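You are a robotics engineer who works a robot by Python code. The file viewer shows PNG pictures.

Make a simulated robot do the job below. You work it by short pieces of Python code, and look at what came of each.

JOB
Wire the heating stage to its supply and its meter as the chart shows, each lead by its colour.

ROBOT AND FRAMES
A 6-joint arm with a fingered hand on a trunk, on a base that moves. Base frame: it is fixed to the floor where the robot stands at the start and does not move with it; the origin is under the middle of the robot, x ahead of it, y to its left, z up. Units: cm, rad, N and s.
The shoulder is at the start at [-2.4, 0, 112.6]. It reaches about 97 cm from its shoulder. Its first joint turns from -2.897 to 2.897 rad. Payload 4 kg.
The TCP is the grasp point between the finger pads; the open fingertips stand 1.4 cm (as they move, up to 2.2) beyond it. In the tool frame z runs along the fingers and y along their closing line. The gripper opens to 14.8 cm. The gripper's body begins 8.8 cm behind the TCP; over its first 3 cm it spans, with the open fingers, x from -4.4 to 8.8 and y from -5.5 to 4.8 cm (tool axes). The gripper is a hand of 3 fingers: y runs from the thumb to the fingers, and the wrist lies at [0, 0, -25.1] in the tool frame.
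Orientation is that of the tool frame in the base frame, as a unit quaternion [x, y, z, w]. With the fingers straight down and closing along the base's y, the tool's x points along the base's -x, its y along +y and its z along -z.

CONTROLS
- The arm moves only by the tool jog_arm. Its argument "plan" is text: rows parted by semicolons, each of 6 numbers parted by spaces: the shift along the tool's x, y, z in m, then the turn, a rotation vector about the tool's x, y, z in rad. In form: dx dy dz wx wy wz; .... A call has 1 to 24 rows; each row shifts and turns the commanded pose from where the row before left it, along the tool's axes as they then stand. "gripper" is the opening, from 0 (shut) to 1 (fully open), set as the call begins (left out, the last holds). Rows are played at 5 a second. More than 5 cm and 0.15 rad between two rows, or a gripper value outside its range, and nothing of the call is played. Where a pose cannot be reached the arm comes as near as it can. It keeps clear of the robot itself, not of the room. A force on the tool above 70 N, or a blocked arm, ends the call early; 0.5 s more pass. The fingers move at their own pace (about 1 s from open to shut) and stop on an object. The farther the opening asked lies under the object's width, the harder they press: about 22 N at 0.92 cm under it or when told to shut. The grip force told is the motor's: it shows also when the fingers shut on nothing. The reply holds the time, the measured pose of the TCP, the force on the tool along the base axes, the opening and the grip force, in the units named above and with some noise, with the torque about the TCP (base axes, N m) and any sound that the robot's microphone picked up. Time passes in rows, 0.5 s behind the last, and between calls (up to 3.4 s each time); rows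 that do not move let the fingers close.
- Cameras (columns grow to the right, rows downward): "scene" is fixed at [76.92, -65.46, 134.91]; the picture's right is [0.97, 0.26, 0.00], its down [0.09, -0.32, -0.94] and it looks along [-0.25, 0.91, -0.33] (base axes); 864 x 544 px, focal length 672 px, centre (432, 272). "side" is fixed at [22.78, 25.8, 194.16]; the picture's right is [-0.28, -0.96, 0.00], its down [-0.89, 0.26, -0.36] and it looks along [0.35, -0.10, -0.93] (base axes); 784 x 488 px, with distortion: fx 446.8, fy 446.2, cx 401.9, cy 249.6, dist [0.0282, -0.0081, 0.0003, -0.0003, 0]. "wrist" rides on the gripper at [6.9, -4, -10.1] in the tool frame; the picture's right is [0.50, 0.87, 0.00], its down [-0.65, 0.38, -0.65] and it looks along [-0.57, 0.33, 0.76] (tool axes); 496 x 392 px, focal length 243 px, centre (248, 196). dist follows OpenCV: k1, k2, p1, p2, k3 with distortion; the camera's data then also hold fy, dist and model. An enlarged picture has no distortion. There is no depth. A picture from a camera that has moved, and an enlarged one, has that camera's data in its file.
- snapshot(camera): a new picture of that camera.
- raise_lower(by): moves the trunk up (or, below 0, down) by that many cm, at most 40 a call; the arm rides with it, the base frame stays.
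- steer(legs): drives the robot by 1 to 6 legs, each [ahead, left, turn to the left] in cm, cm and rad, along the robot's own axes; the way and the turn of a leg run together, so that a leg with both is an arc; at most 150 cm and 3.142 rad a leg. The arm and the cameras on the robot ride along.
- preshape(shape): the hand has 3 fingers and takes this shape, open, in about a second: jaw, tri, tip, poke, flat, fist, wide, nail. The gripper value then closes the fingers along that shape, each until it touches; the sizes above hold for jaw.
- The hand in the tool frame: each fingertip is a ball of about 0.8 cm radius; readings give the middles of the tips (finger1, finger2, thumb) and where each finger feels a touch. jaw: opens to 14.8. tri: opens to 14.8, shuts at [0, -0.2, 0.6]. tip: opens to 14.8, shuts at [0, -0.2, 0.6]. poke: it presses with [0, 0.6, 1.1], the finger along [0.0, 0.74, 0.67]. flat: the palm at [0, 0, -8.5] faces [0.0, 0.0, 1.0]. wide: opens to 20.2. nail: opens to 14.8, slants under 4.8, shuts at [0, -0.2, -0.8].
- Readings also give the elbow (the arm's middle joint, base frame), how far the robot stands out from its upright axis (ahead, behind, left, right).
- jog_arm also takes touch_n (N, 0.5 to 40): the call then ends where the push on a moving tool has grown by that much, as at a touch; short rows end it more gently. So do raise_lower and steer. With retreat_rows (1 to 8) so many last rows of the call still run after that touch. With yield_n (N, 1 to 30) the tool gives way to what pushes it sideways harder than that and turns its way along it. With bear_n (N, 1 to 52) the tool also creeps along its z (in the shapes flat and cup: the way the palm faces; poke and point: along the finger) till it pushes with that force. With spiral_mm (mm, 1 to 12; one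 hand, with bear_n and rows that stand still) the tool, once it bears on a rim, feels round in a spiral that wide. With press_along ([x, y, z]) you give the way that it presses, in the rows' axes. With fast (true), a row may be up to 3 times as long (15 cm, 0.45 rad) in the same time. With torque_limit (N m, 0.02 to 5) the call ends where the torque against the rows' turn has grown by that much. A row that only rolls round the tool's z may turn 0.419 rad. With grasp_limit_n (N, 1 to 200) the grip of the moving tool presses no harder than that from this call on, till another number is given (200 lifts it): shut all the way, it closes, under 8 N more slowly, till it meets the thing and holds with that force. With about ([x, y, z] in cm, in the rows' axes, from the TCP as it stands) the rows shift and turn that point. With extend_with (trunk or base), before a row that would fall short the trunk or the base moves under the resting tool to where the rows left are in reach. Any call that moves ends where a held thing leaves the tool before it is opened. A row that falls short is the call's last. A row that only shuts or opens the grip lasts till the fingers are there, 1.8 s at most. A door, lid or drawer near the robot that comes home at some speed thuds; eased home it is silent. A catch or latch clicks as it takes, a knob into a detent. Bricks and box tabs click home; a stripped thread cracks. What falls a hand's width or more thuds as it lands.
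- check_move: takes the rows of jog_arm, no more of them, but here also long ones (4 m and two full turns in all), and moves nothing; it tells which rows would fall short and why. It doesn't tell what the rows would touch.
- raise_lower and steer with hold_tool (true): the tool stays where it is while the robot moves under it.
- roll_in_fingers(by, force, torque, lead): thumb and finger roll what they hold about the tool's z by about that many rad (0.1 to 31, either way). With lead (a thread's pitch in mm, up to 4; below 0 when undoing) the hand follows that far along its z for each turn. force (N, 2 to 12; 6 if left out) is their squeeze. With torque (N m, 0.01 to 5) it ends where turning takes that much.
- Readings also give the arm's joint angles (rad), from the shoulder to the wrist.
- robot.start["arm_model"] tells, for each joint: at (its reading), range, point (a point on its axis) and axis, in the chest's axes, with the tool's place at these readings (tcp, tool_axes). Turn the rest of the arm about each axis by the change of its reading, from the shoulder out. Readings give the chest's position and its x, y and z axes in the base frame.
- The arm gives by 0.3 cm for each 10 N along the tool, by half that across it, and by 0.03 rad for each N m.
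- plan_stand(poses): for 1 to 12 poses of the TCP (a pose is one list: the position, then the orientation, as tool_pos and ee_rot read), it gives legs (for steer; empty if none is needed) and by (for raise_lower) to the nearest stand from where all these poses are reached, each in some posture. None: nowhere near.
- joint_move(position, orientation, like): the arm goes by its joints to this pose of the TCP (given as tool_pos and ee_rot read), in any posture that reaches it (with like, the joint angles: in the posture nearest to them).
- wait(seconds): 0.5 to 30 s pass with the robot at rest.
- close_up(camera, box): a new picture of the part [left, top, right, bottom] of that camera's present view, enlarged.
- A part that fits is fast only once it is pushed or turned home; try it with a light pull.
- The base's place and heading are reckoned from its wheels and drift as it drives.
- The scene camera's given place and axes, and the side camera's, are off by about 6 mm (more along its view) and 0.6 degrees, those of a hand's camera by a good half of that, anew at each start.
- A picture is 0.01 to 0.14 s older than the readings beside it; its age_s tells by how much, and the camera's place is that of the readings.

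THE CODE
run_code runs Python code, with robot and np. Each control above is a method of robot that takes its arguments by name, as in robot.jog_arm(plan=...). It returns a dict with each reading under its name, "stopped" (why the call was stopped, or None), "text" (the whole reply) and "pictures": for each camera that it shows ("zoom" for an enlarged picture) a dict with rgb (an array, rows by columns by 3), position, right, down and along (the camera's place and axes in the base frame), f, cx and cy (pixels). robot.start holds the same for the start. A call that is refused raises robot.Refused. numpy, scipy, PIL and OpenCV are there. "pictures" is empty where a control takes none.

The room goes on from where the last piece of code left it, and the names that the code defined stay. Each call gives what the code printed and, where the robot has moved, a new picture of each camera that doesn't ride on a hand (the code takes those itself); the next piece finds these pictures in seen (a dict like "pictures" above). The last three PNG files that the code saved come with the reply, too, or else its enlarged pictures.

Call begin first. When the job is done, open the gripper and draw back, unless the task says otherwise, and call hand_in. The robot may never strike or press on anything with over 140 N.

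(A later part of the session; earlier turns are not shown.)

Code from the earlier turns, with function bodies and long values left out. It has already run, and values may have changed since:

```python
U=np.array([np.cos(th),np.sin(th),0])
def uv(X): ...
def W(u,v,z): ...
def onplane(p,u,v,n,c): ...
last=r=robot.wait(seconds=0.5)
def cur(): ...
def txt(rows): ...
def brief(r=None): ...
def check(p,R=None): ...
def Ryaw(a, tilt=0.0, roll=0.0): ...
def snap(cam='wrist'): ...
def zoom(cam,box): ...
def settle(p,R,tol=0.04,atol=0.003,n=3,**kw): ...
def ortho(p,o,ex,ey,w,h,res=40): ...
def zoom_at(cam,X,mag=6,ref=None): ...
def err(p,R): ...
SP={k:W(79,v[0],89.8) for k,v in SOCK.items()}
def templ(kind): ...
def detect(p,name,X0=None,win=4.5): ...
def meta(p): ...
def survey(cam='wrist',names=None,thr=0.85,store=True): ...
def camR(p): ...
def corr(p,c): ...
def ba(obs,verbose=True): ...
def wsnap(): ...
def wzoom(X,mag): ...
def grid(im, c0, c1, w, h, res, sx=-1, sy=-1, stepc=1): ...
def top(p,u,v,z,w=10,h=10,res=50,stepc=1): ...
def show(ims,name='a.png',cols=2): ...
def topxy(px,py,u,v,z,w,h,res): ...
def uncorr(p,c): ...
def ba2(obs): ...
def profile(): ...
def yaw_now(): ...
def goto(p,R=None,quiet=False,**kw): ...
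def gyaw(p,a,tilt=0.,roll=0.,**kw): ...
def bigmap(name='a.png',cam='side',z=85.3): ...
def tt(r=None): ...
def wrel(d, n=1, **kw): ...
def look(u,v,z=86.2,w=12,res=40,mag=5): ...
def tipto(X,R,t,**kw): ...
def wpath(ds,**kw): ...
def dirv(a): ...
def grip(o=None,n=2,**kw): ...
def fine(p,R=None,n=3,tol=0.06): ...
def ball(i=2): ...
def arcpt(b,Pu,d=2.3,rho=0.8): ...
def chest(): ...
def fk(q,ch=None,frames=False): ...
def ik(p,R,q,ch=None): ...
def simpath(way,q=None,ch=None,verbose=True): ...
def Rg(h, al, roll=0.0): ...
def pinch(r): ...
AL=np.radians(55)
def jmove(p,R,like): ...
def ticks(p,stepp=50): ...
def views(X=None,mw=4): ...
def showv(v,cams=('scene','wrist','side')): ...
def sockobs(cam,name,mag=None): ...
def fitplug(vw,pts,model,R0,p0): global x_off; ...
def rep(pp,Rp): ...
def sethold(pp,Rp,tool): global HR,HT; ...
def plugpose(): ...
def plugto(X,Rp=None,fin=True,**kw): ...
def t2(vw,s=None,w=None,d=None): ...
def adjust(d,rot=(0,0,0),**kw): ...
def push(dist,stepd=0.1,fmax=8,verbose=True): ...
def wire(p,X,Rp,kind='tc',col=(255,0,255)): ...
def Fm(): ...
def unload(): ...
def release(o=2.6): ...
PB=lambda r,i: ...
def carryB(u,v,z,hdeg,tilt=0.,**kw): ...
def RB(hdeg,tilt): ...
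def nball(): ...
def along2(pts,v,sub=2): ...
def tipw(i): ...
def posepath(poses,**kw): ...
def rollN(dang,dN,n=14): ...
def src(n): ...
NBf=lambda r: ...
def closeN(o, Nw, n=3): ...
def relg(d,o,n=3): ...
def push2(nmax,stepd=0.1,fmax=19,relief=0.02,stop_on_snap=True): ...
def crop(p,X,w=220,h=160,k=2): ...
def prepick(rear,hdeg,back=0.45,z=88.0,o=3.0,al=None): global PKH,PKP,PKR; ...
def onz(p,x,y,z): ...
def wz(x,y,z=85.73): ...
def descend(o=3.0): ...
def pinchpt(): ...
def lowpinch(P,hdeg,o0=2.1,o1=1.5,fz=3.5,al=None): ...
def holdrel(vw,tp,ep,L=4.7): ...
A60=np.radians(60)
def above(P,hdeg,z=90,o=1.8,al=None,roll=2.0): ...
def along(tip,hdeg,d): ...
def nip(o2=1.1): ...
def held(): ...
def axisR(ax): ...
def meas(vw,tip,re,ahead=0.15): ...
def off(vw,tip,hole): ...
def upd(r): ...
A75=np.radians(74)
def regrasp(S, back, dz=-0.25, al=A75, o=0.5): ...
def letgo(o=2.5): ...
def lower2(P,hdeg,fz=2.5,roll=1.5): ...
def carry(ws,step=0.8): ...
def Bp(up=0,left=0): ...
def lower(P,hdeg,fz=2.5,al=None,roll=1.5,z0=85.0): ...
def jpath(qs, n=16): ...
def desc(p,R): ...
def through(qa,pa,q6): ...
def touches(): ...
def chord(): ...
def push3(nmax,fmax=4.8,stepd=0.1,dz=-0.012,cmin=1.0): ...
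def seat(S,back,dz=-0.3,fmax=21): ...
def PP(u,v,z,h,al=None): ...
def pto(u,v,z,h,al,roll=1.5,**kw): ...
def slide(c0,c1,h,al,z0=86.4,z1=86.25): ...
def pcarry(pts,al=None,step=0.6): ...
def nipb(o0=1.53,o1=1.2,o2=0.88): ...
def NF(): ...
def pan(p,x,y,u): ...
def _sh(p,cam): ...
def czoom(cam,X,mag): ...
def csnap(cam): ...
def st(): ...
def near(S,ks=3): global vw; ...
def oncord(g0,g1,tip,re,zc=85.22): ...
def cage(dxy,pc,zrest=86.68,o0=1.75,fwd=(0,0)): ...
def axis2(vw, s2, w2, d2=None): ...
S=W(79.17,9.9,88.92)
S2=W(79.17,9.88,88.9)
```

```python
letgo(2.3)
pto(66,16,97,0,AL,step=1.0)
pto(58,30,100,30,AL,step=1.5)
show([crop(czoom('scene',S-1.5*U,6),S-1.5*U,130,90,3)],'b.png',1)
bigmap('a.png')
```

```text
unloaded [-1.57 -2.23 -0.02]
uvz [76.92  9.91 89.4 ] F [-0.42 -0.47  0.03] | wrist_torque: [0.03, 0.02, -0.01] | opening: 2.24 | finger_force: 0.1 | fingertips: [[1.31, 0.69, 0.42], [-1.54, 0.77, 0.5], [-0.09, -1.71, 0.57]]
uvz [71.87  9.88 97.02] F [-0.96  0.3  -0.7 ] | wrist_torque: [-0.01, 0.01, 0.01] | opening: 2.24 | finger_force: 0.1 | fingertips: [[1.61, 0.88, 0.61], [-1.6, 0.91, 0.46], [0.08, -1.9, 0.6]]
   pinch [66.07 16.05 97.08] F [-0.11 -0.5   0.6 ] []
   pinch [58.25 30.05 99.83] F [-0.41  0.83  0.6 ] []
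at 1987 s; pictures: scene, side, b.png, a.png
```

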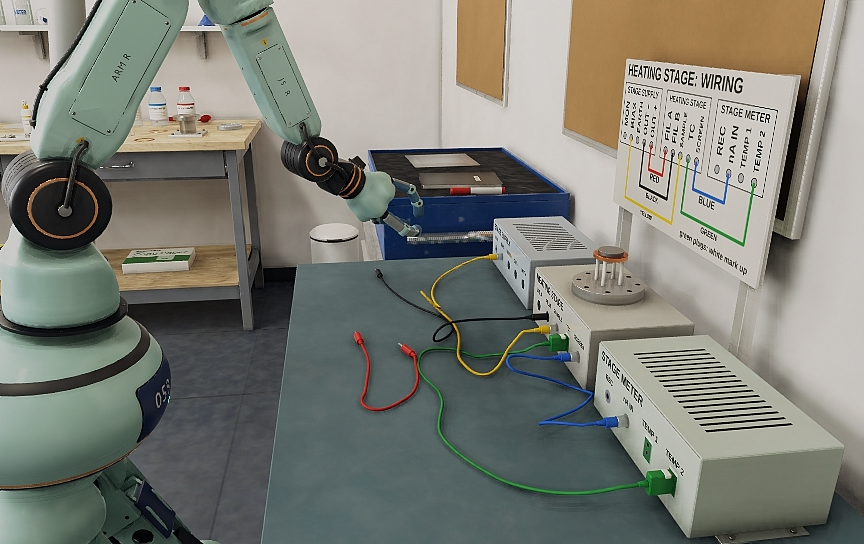

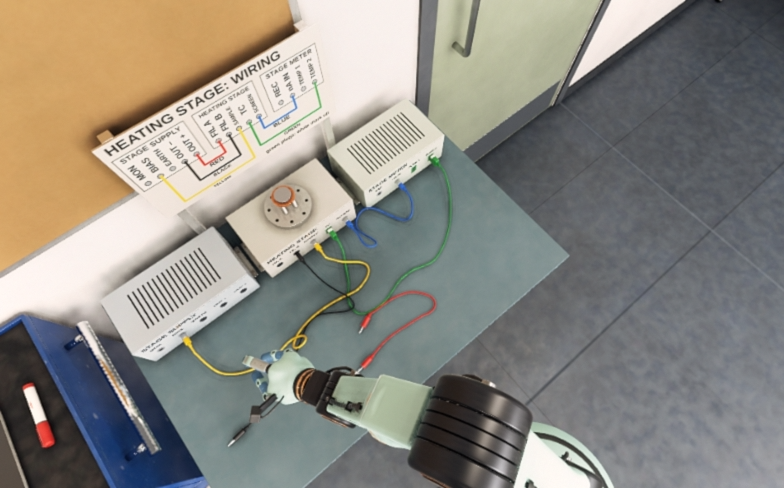

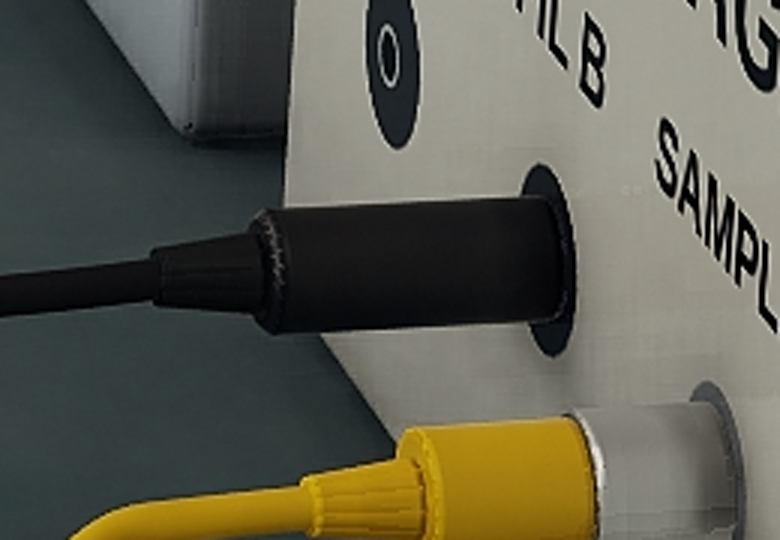

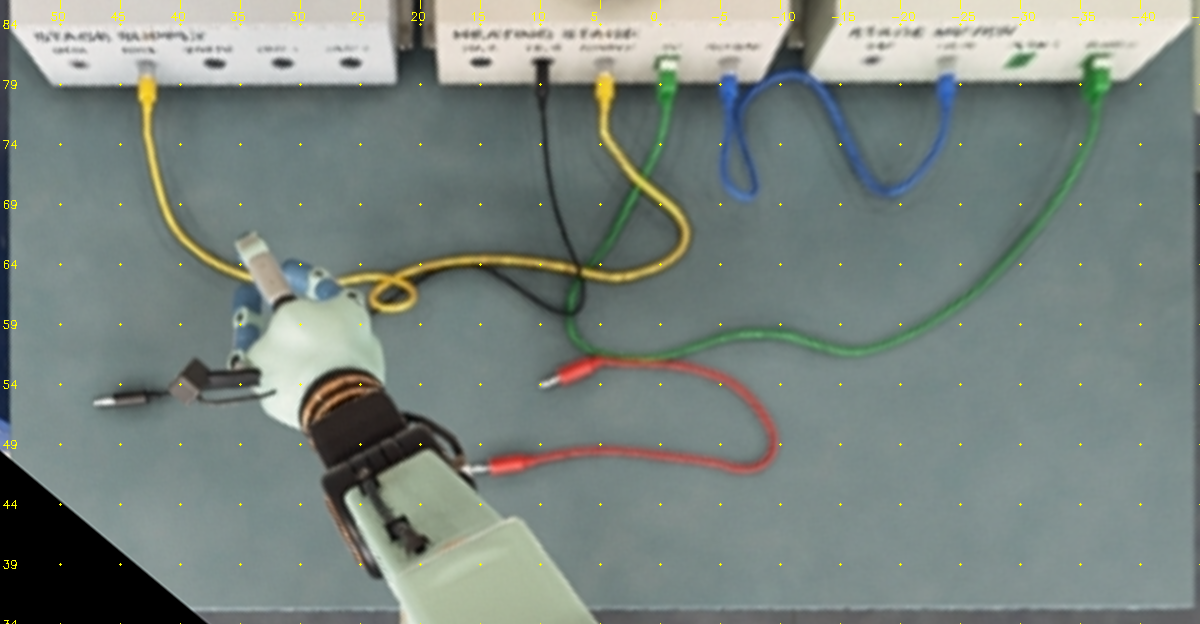

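```python
print(last['joint angles'])
q,ok=simpath([PP(54,40,95,70),PP(52.9,43.5,90,94),PP(52.9,43.5,85.8,94),PP(54,43,90,85,A60),PP(59,40,93,50,A60),PP(66,35,93,15,A60),PP(71,31,90.5,0,A60),PP(77,31,89,0,A60),PP(77,31,88.6,0,A75)])
print(ok)
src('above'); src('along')
```

```text
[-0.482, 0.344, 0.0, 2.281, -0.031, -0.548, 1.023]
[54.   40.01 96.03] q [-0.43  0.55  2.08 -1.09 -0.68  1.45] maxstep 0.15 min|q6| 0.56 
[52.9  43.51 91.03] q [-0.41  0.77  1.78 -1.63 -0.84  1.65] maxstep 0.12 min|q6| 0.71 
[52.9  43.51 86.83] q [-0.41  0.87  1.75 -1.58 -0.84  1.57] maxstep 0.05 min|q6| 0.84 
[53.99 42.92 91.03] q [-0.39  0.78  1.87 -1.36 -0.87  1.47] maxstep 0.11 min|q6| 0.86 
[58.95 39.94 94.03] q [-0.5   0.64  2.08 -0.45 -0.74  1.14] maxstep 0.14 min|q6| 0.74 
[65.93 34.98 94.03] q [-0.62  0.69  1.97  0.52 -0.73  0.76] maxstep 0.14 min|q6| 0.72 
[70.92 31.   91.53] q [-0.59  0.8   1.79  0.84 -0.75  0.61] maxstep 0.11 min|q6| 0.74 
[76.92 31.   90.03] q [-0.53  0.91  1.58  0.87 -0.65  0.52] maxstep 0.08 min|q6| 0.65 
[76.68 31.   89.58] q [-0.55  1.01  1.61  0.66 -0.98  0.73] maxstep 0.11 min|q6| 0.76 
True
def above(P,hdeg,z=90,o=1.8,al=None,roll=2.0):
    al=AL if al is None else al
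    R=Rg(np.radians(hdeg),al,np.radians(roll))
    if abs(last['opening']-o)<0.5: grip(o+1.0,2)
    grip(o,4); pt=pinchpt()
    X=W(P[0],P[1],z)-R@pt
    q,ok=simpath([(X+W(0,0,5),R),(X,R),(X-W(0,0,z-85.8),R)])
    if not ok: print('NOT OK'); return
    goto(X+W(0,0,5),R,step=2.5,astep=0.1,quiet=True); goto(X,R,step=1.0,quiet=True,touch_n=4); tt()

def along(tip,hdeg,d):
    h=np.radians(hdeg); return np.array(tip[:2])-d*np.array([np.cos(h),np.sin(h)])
at 1987 s; pictures: none, as the robot has not moved
```

```python
pto(54,40,96,70,AL,step=1.5)
above((52.9,43.5),94,z=88.5,o=1.55)
vw=views(W(52.8,44.5,85.6),3); showv(vw)
```

```text
pinch [53.69 39.73 96.31] F [0.74 0.45 0.2 ] []
[52.86 43.46 94.53] q [-0.41  0.7   1.78 -1.71 -0.86  1.78] maxstep 0.13 min|q6| 0.71 
[52.86 43.46 89.53] q [-0.4   0.81  1.75 -1.65 -0.86  1.67] maxstep 0.06 min|q6| 0.86 
[52.86 43.46 86.83] q [-0.4   0.87  1.73 -1.62 -0.86  1.62] maxstep 0.03 min|q6| 0.86 
uvz [52.73 43.74 89.45] F [ 0.73 -0.32 -0.9 ] | wrist_torque: [0.01, 0.03, 0.02] | opening: 1.6 | finger_force: 0.1 | fingertips: [[1.28, 0.81, 0.63], [-1.49, 0.8, 0.63], [-0.01, -1.48, 0.62]]
at 1994 s; pictures: scene, side, a.png, b.png, c.png
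```

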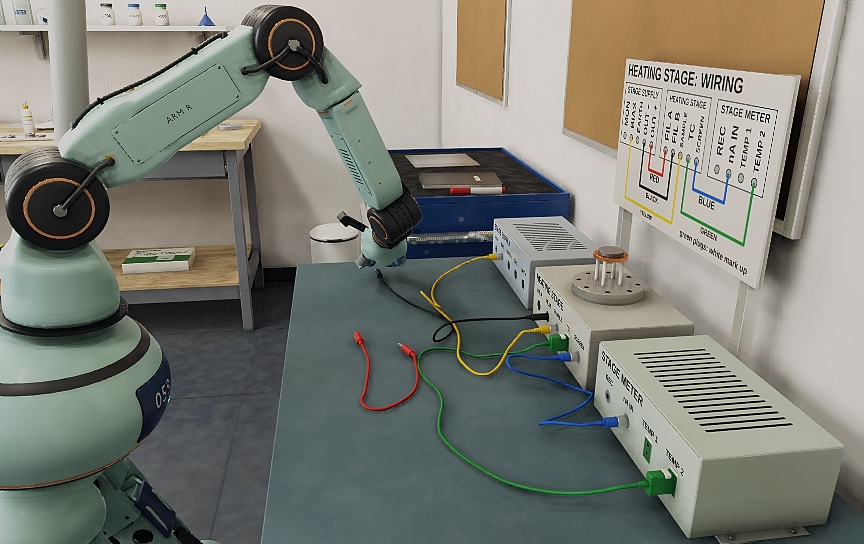

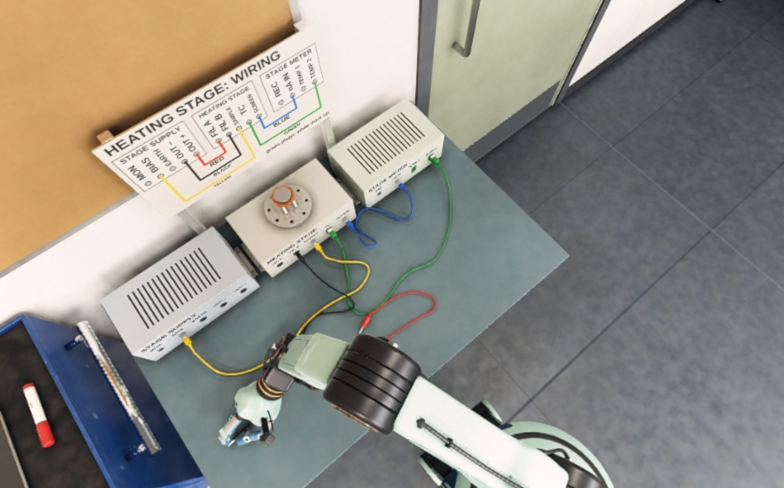

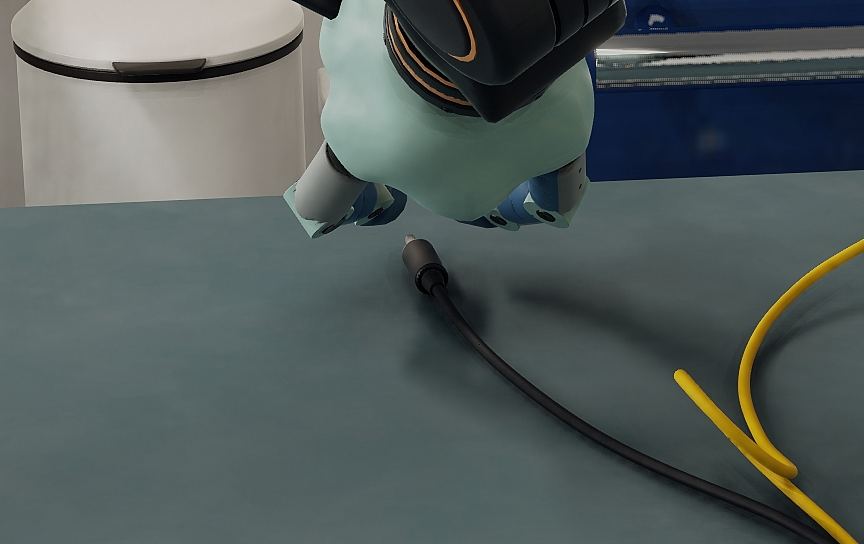

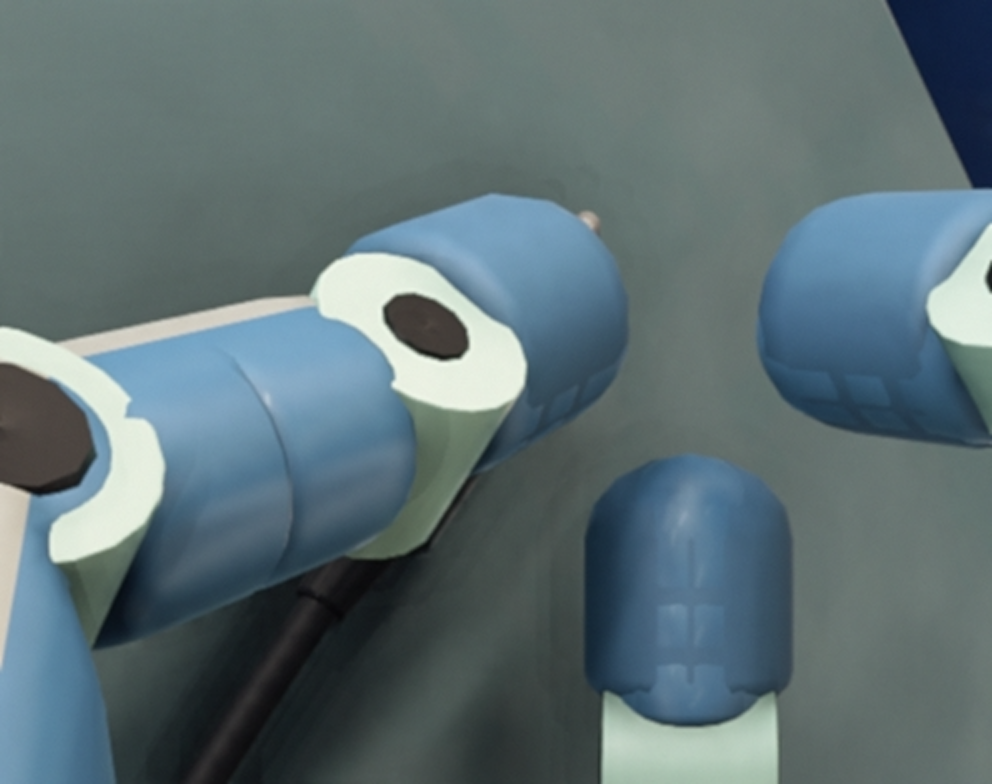

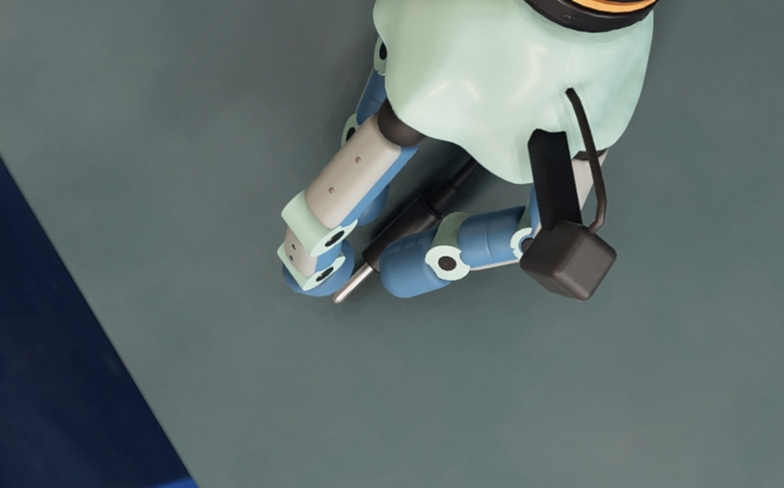

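```python
tp=wz(588,220,85.57); rp=wz(322,603,85.57); print(tp,rp,np.linalg.norm(tp-rp),np.degrees(np.arctan2(*(tp-rp)[[1,0]])))
print(onz(vw['side'],338,299,85.57),onz(vw['side'],453,186,85.57),onz(vw['scene'],409,238,85.57),onz(vw['scene'],437,289,85.57))
hd=float(np.degrees(np.arctan2(*(tp-rp)[[1,0]]))); P=along(tp,hd,3.6); print(P,hd)
pto(P[0],P[1],87.0,hd,AL,step=0.3,touch_n=3)
fine(W(P[0],P[1],86.9)-cur()[1]@pinchpt(),n=2,tol=0.08)
vw=views(); showv(vw,('wrist','side')); print([tipw(i) for i in range(3)])
```

```text
[52.25 46.84 85.57] [52.94 41.49 85.57] 5.39288464479549 97.32635555355643
[52.38 46.96 85.57] [53.   41.66 85.57] [52.23 48.3  85.57] [52.9  42.74 85.57]
[52.71 43.27] 97.32635555355643
   pinch [52.78 43.17 87.09] F [ 0.05 -0.13  0.3 ] []
[array([52.68, 44.51, 88.79]), array([54.17, 43.3 , 86.78]), array([51.47, 43.04, 86.97])]
at 1997 s; pictures: scene, side, a.png, b.png
```

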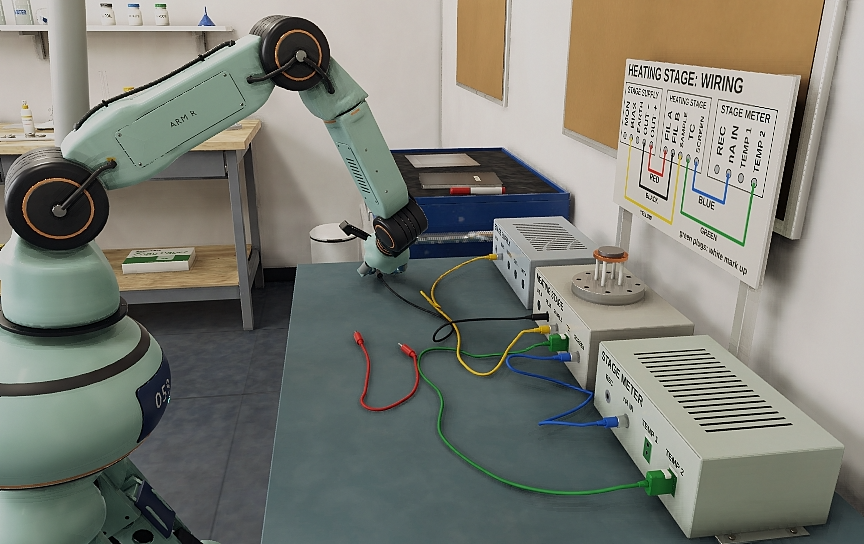

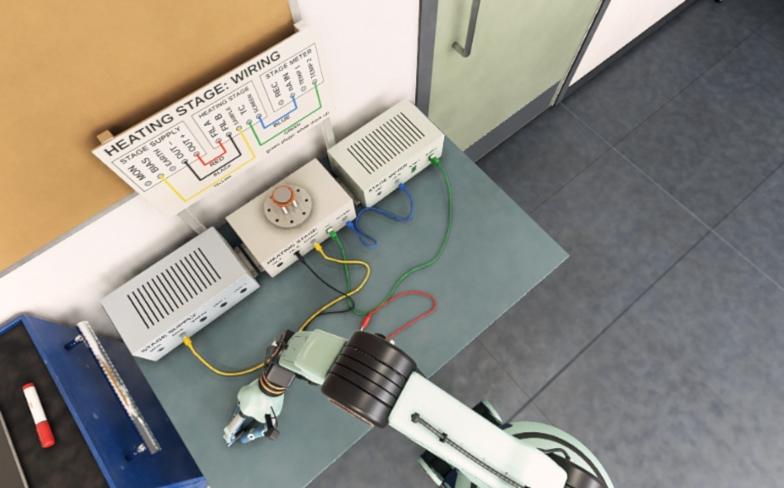

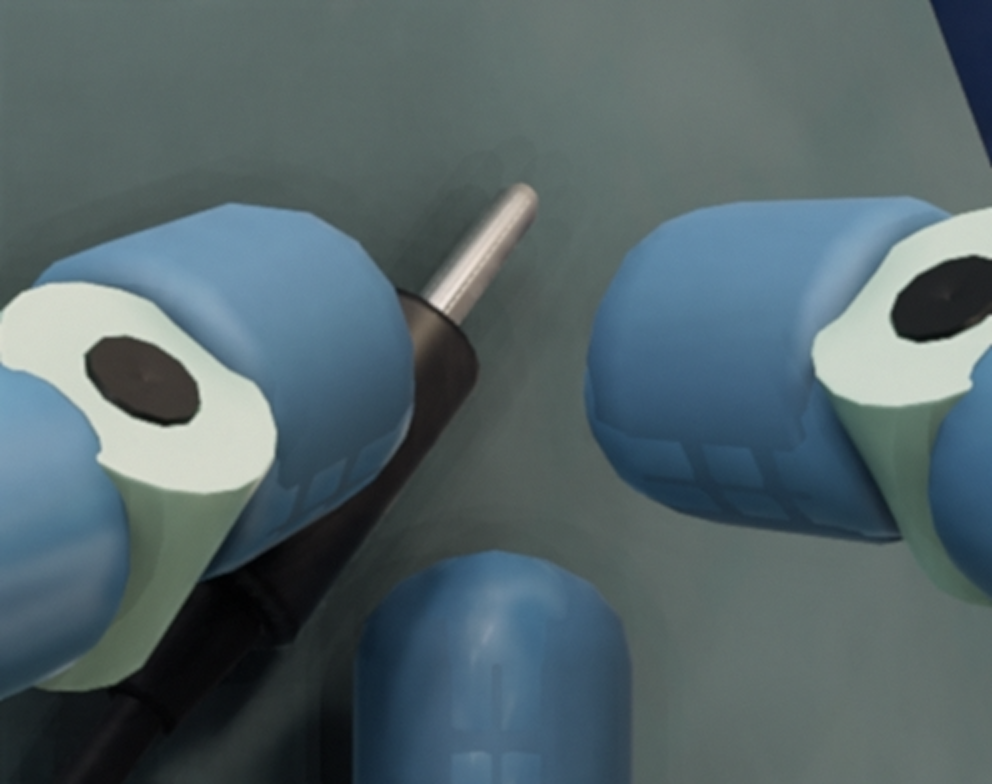

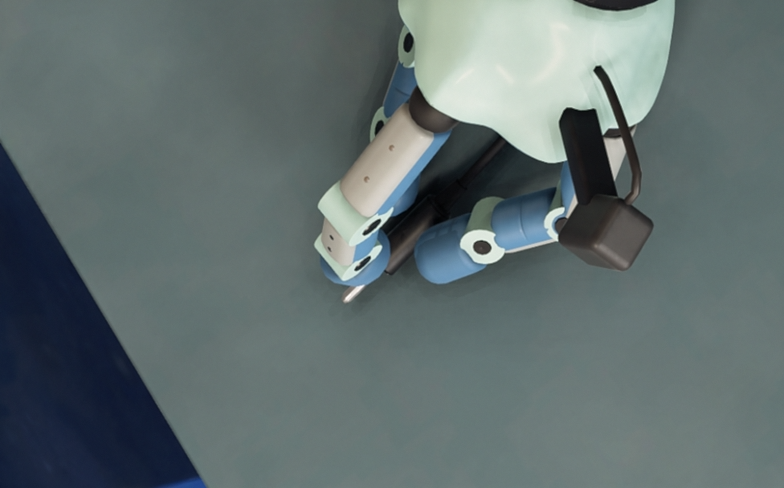

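```python
tp=wz(522,198,85.57); rp=wz(143,705,85.57); hd=float(np.degrees(np.arctan2(*(tp-rp)[[1,0]]))); P=along(tp,hd,3.6); print(tp,rp,hd,P)
lower2(P,hd)
relg((0,0,-0.1),1.18,2); st()
wrel((0,0,0.5),4); st()
grip(0.86,3); st()
vw=views(); showv(vw)
```

```text
[52.39 46.84 85.57] [53.04 41.45 85.57] 96.9182484381826 [52.82 43.26]
uvz [52.67 43.36 86.79] F [-0.35 -0.22  4.76] | wrist_torque: [0.04, -0.01, -0.03] | opening: 1.61 | finger_force: 0.0 | fingertips: [[1.28, 0.81, 0.63], [-1.31, 0.76, 0.55], [-0.1, -1.48, 0.58]] | touch: [-, [-1.96, 0.54, 0.97], [-0.46, -1.53, 1.43]]
down [array([52.58, 44.75, 87.67]), array([53.94, 43.54, 85.82]), array([51.42, 43.21, 85.81])]
uvz [52.64 43.12 86.64] F [ 0.32 -0.03  1.3 ] | wrist_torque: [0.0, -0.03, 0.01] | opening: 1.46 | finger_force: 3.1 | fingertips: [[0.93, 0.52, 0.42], [-1.07, 0.73, 0.48], [0.06, -1.33, 0.44]] | touch: [-, [-0.96, 0.22, 0.63], [-0.39, -0.9, 0.65]]
    [array([52.52, 44.07, 87.27]), array([53.77, 43.33, 85.88]), array([51.45, 42.98, 85.91])]
chord 1.26 NF 2.35 ff 3.1 f1 [0.93, 0.52, 0.42] ['touch: [-, [-0.96, 0.22, 0.63], [-0.39, -0.9, 0.65]]']
chord 1.03 NF 2.49 ff 2.9 f1 [0.93, 0.52, 0.42] ['touch: [-, [-0.97, 0.04, 0.61], [-0.42, -0.83, 0.6]]']
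chord 1.02 NF 2.30 ff 5.4 f1 [0.55, 0.27, 0.24] ['touch: [-, [-0.96, 0.11, 0.63], [-0.39, -0.73, 0.63]]']
at 2008 s; pictures: scene, side, a.png, b.png, c.png
```

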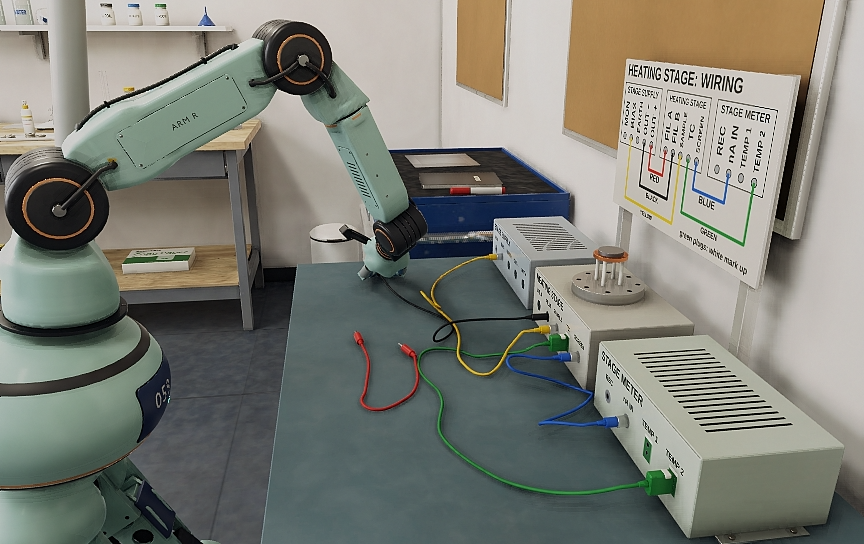

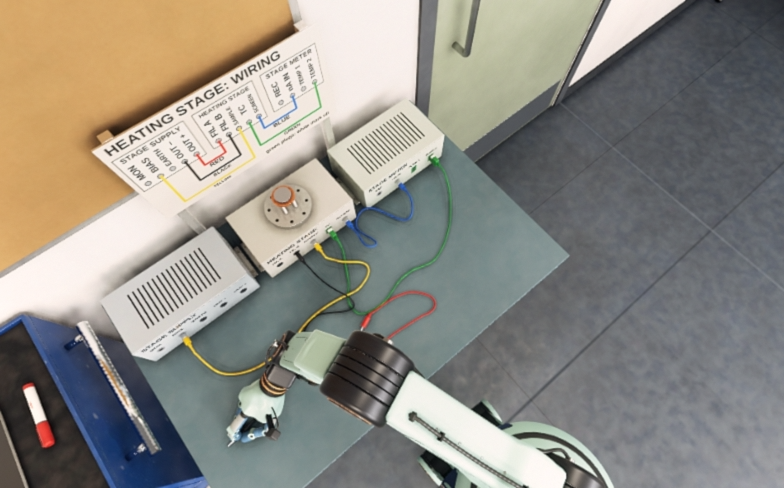

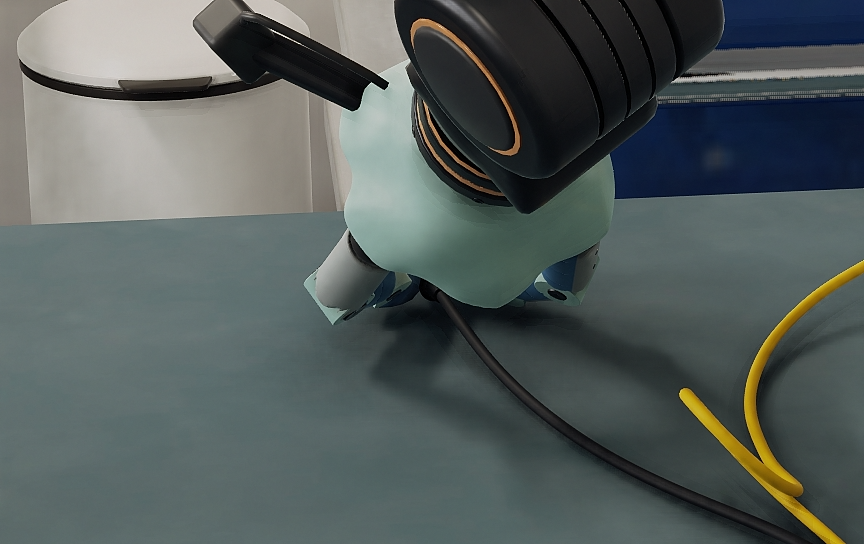

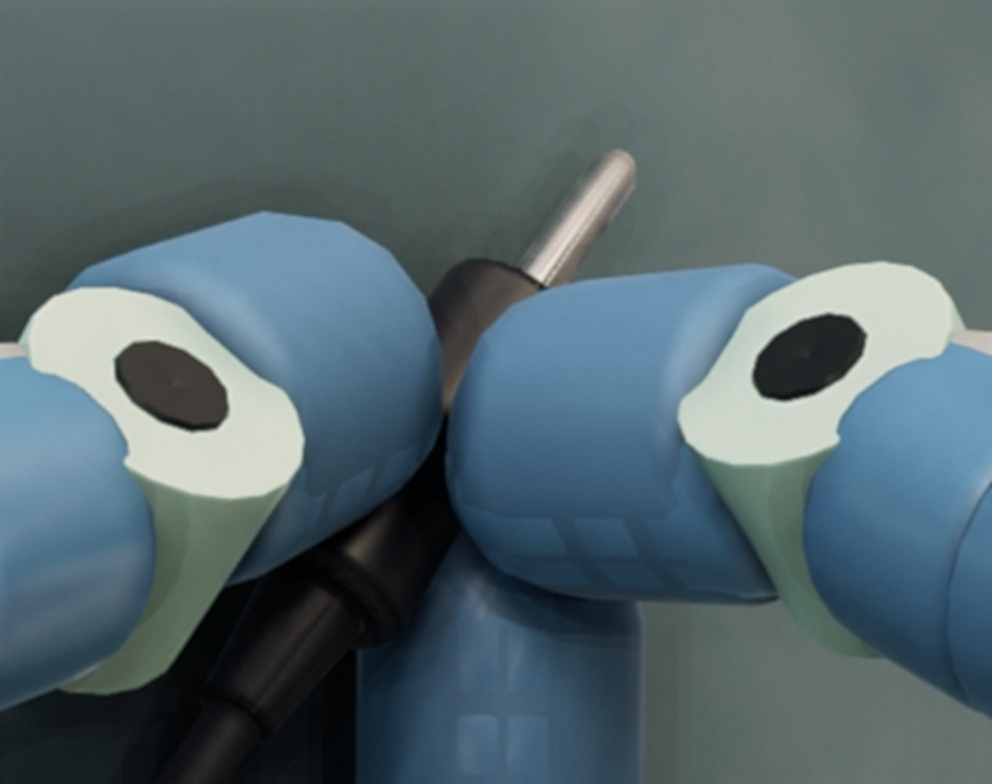

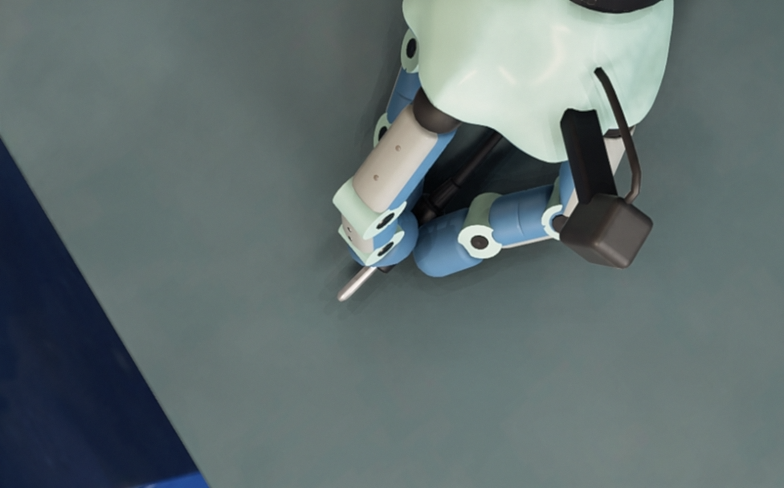

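```python
ok=pcarry([(54,42.5,88,88),(58.5,40,89.5,58)],al=AL,step=0.5); st()
vw=views(); showv(vw,('wrist',)); bigmap('b.png')
```

```text
uvz [53.94 42.33 88.73] F [-0.21  0.53  0.1 ] | wrist_torque: [-0.01, 0.01, 0.0] | opening: 1.24 | finger_force: 4.7 | fingertips: [[0.56, 0.34, 0.35], [-1.13, 0.7, 0.49], [0.03, -1.33, 0.48]] | touch: [-, [-0.99, 0.09, 0.7], [-0.42, -0.91, 0.57]]
uvz [58.52 39.91 90.16] F [-0.11 -1.26 -1.3 ] | wrist_torque: [0.0, 0.01, -0.01] | opening: 1.21 | finger_force: 4.2 | fingertips: [[0.7, 0.4, 0.29], [-1.13, 0.7, 0.49], [0.03, -1.33, 0.48]] | touch: [-, [-0.98, 0.05, 0.75], [-0.38, -0.92, 0.62]]
chord 1.15 NF 2.34 ff 4.2 f1 [0.7, 0.4, 0.29] ['touch: [-, [-0.98, 0.05, 0.75], [-0.38, -0.92, 0.62]]']
at 2012 s; pictures: scene, side, a.png, b.png
```

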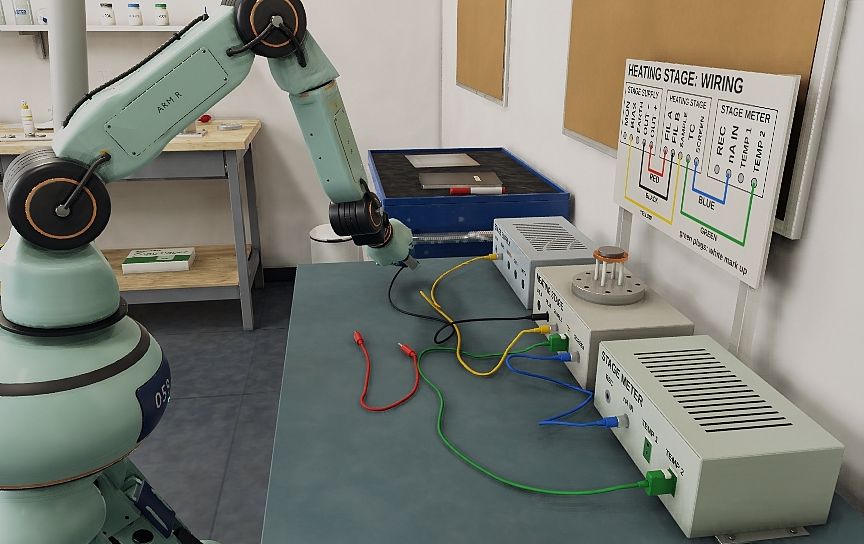

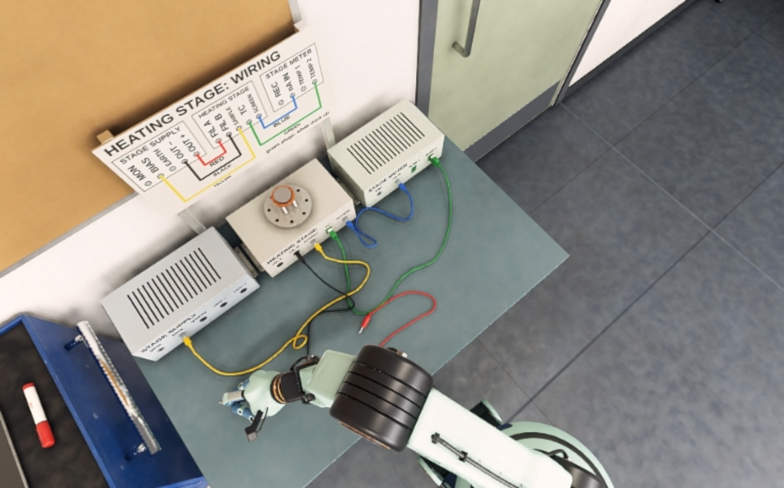

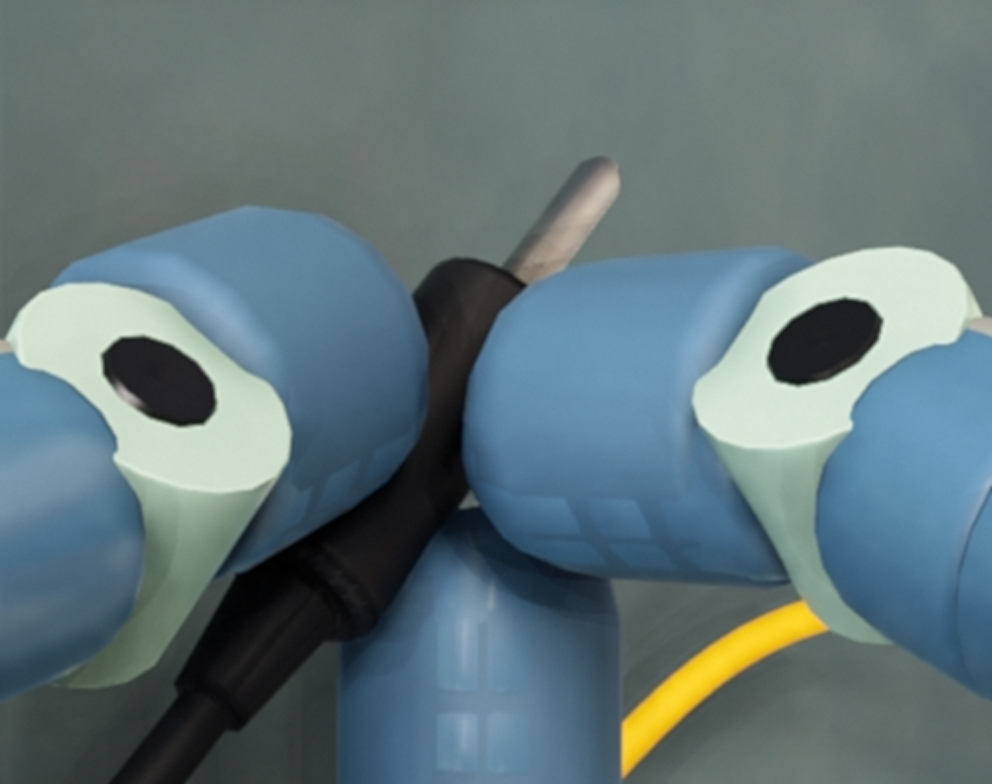

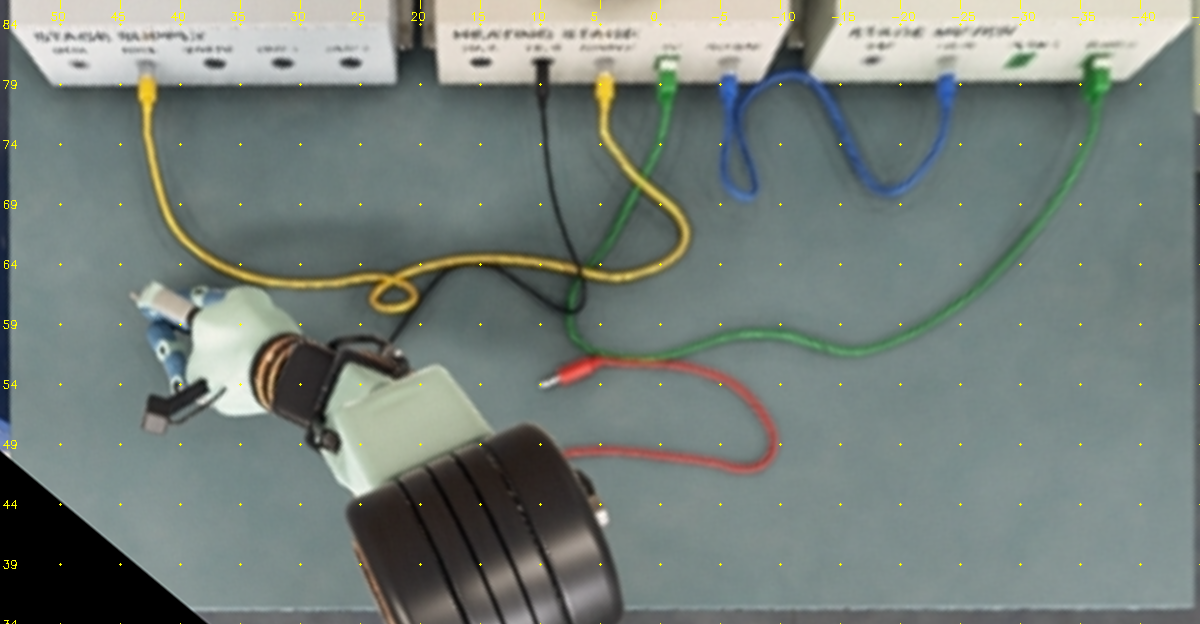

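```python
ok=pcarry([(65,36,90.5,25),(71,31.3,90.3,0)],al=AL,step=0.5); st()
vw=views(); showv(vw)
```

```text
uvz [64.98 36.2  91.41] F [ 0.63 -0.05 -0.3 ] | wrist_torque: [0.01, -0.01, -0.06] | opening: 1.2 | finger_force: 3.8 | fingertips: [[0.7, 0.4, 0.29], [-1.13, 0.7, 0.49], [0.03, -1.33, 0.48]] | touch: [-, [-0.96, 0.06, 0.65], [-0.49, -0.96, 0.59]]
uvz [71.14 31.14 91.07] F [ 0.13 -0.71 -0.2 ] | wrist_torque: [0.0, -0.04, 0.01] | opening: 1.2 | finger_force: 3.5 | fingertips: [[0.7, 0.4, 0.29], [-1.13, 0.7, 0.49], [0.03, -1.33, 0.48]] | touch: [-, [-0.93, 0.11, 0.75], [-0.4, -0.88, 0.63]]
chord 1.13 NF 2.34 ff 3.5 f1 [0.7, 0.4, 0.29] ['touch: [-, [-0.93, 0.11, 0.75], [-0.4, -0.88, 0.63]]']
at 2020 s; pictures: scene, side, a.png, b.png, c.png
```

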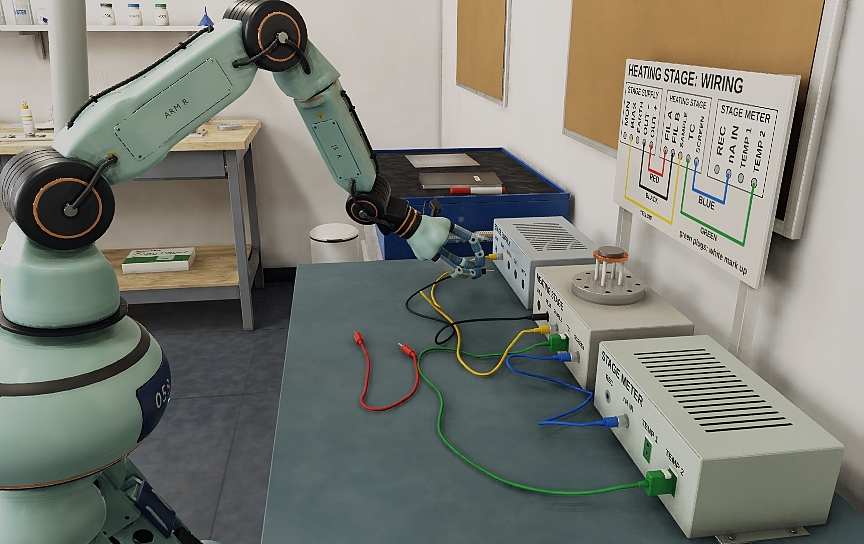

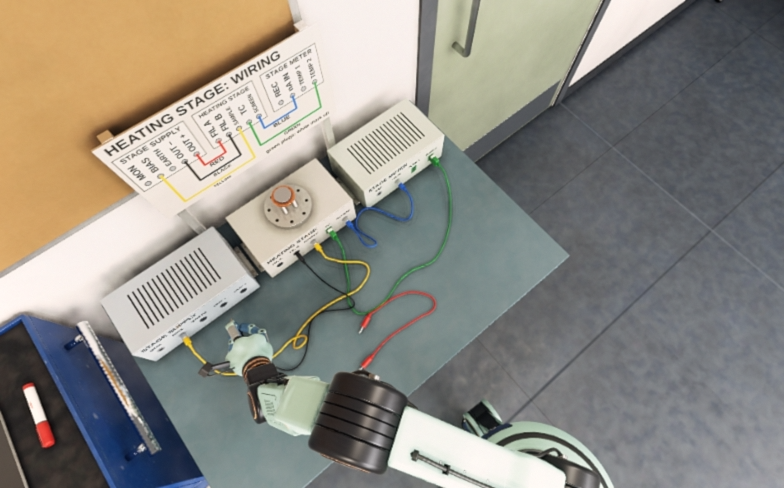

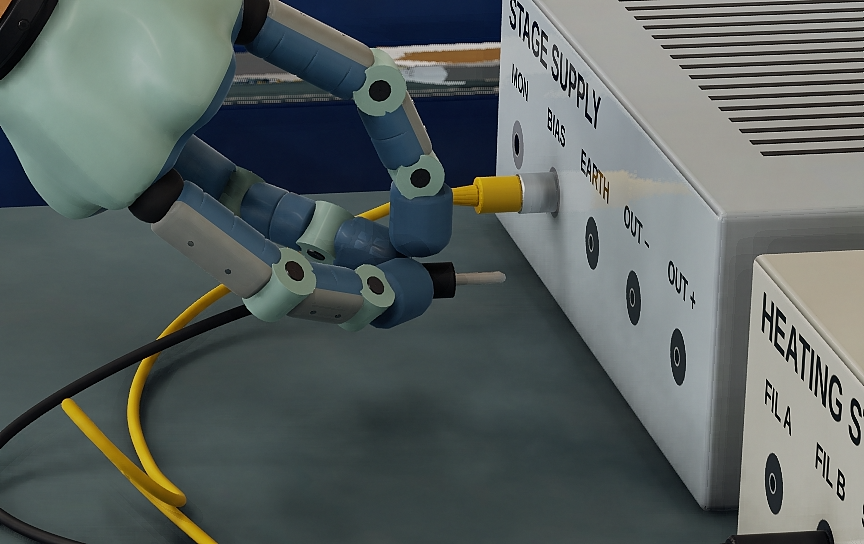

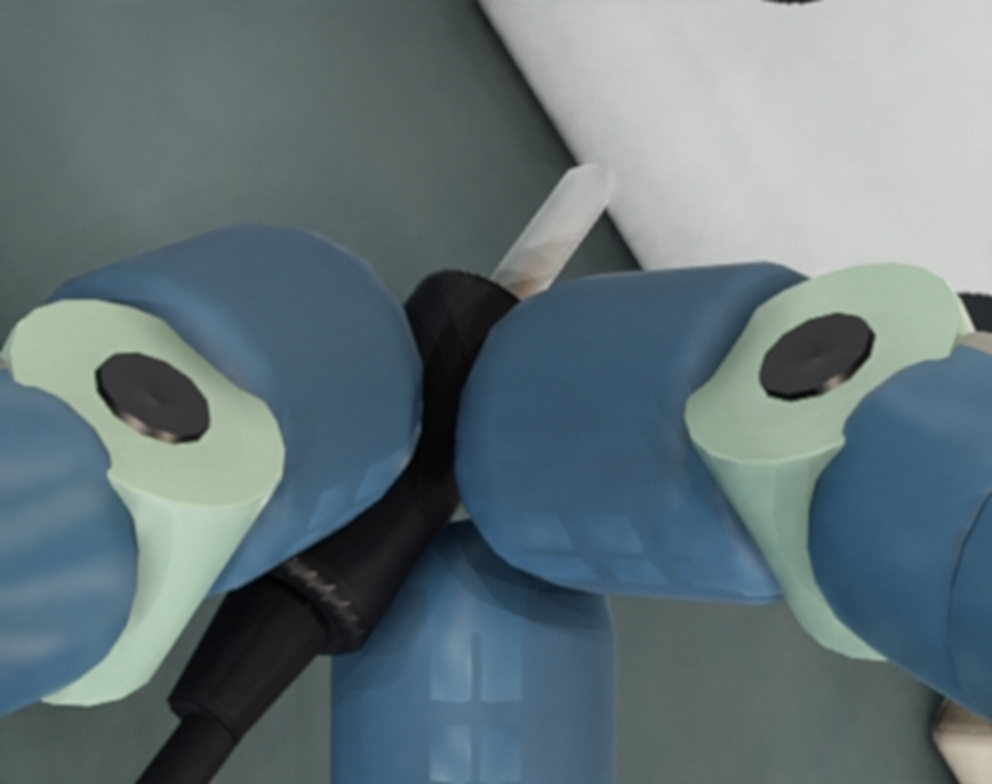

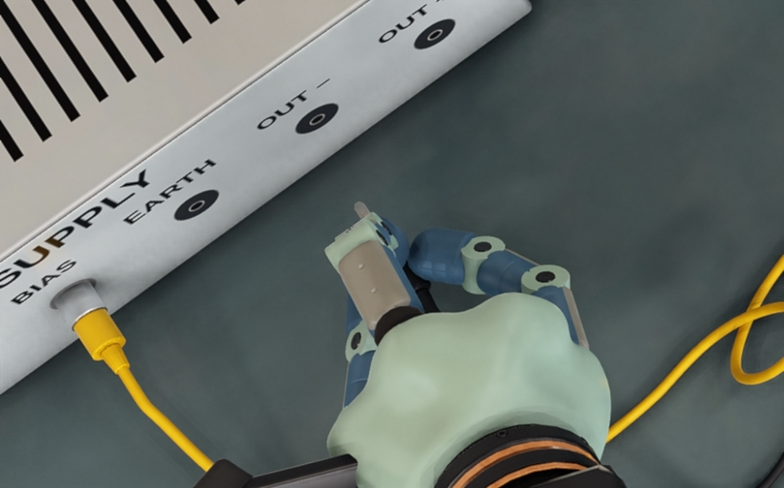

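```python
ax=axis2(vw,((502,277),(430,281)),((593,180),(203,712)))
ax_=axis2(vw,((502,277),(456,280)),((593,180),(203,712)))
t,e=t2(vw,s=(502,277),w=(593,180),d=(360,206)); print(uv(t),e)
t,e=t2(vw,s=(502,277),w=(593,180)); print(uv(t),e,(tipw(1)+tipw(2))/2)
h,e=t2(vw,s=(632,298),d=(317,118)); print(uv(h),e, uv(SP['OUT-']))
pp=t+0.1*ax; Rp=axisR(ax); rep(pp,Rp); sethold(pp,Rp,vw['tool'])
S=W(79.03,30.85,89.0)
plugto(S-2.5*U,Bp(0),fin=False,step=0.4); st()
plugto(S-0.6*U,Bp(0),step=0.3,touch_n=3); st()
near(S)
```

```text
axis yaw -0.6 pitch 0.2
axis yaw -0.3 pitch 0.6
[74.62 31.31 89.82] [0.05, 0.01, 0.05]
[74.65 31.29 89.82] [0.02, 0.02] [71.18 31.17 90.27]
[79.03 30.89 89.  ] [0.03, 0.03] [79.03 30.9  89.  ]
tip [74.75 31.29 89.82] rot(u,v,z) deg [ 0.   -0.17 -0.59]
uvz [72.77 30.64 90.18] F(uvz) [ 0.46 -0.96 -0.7 ] open 1.2 ff 3.5 stop None
chord 1.22 NF 2.34 ff 3.5 f1 [0.7, 0.4, 0.29] ['touch: [-, [-0.95, 0.12, 0.73], [-0.35, -0.94, 0.6]]']
uvz [74.84 30.55 90.15] F(uvz) [-0.01 -0.54 -0.7 ] open 1.2 ff 3.2 stop None
chord 1.18 NF 2.34 ff 3.5 f1 [0.7, 0.4, 0.29] ['touch: [-, [-0.98, 0.12, 0.69], [-0.42, -0.91, 0.56]]']
at 2025 s; pictures: scene, side, a.png, b.png, c.png
```

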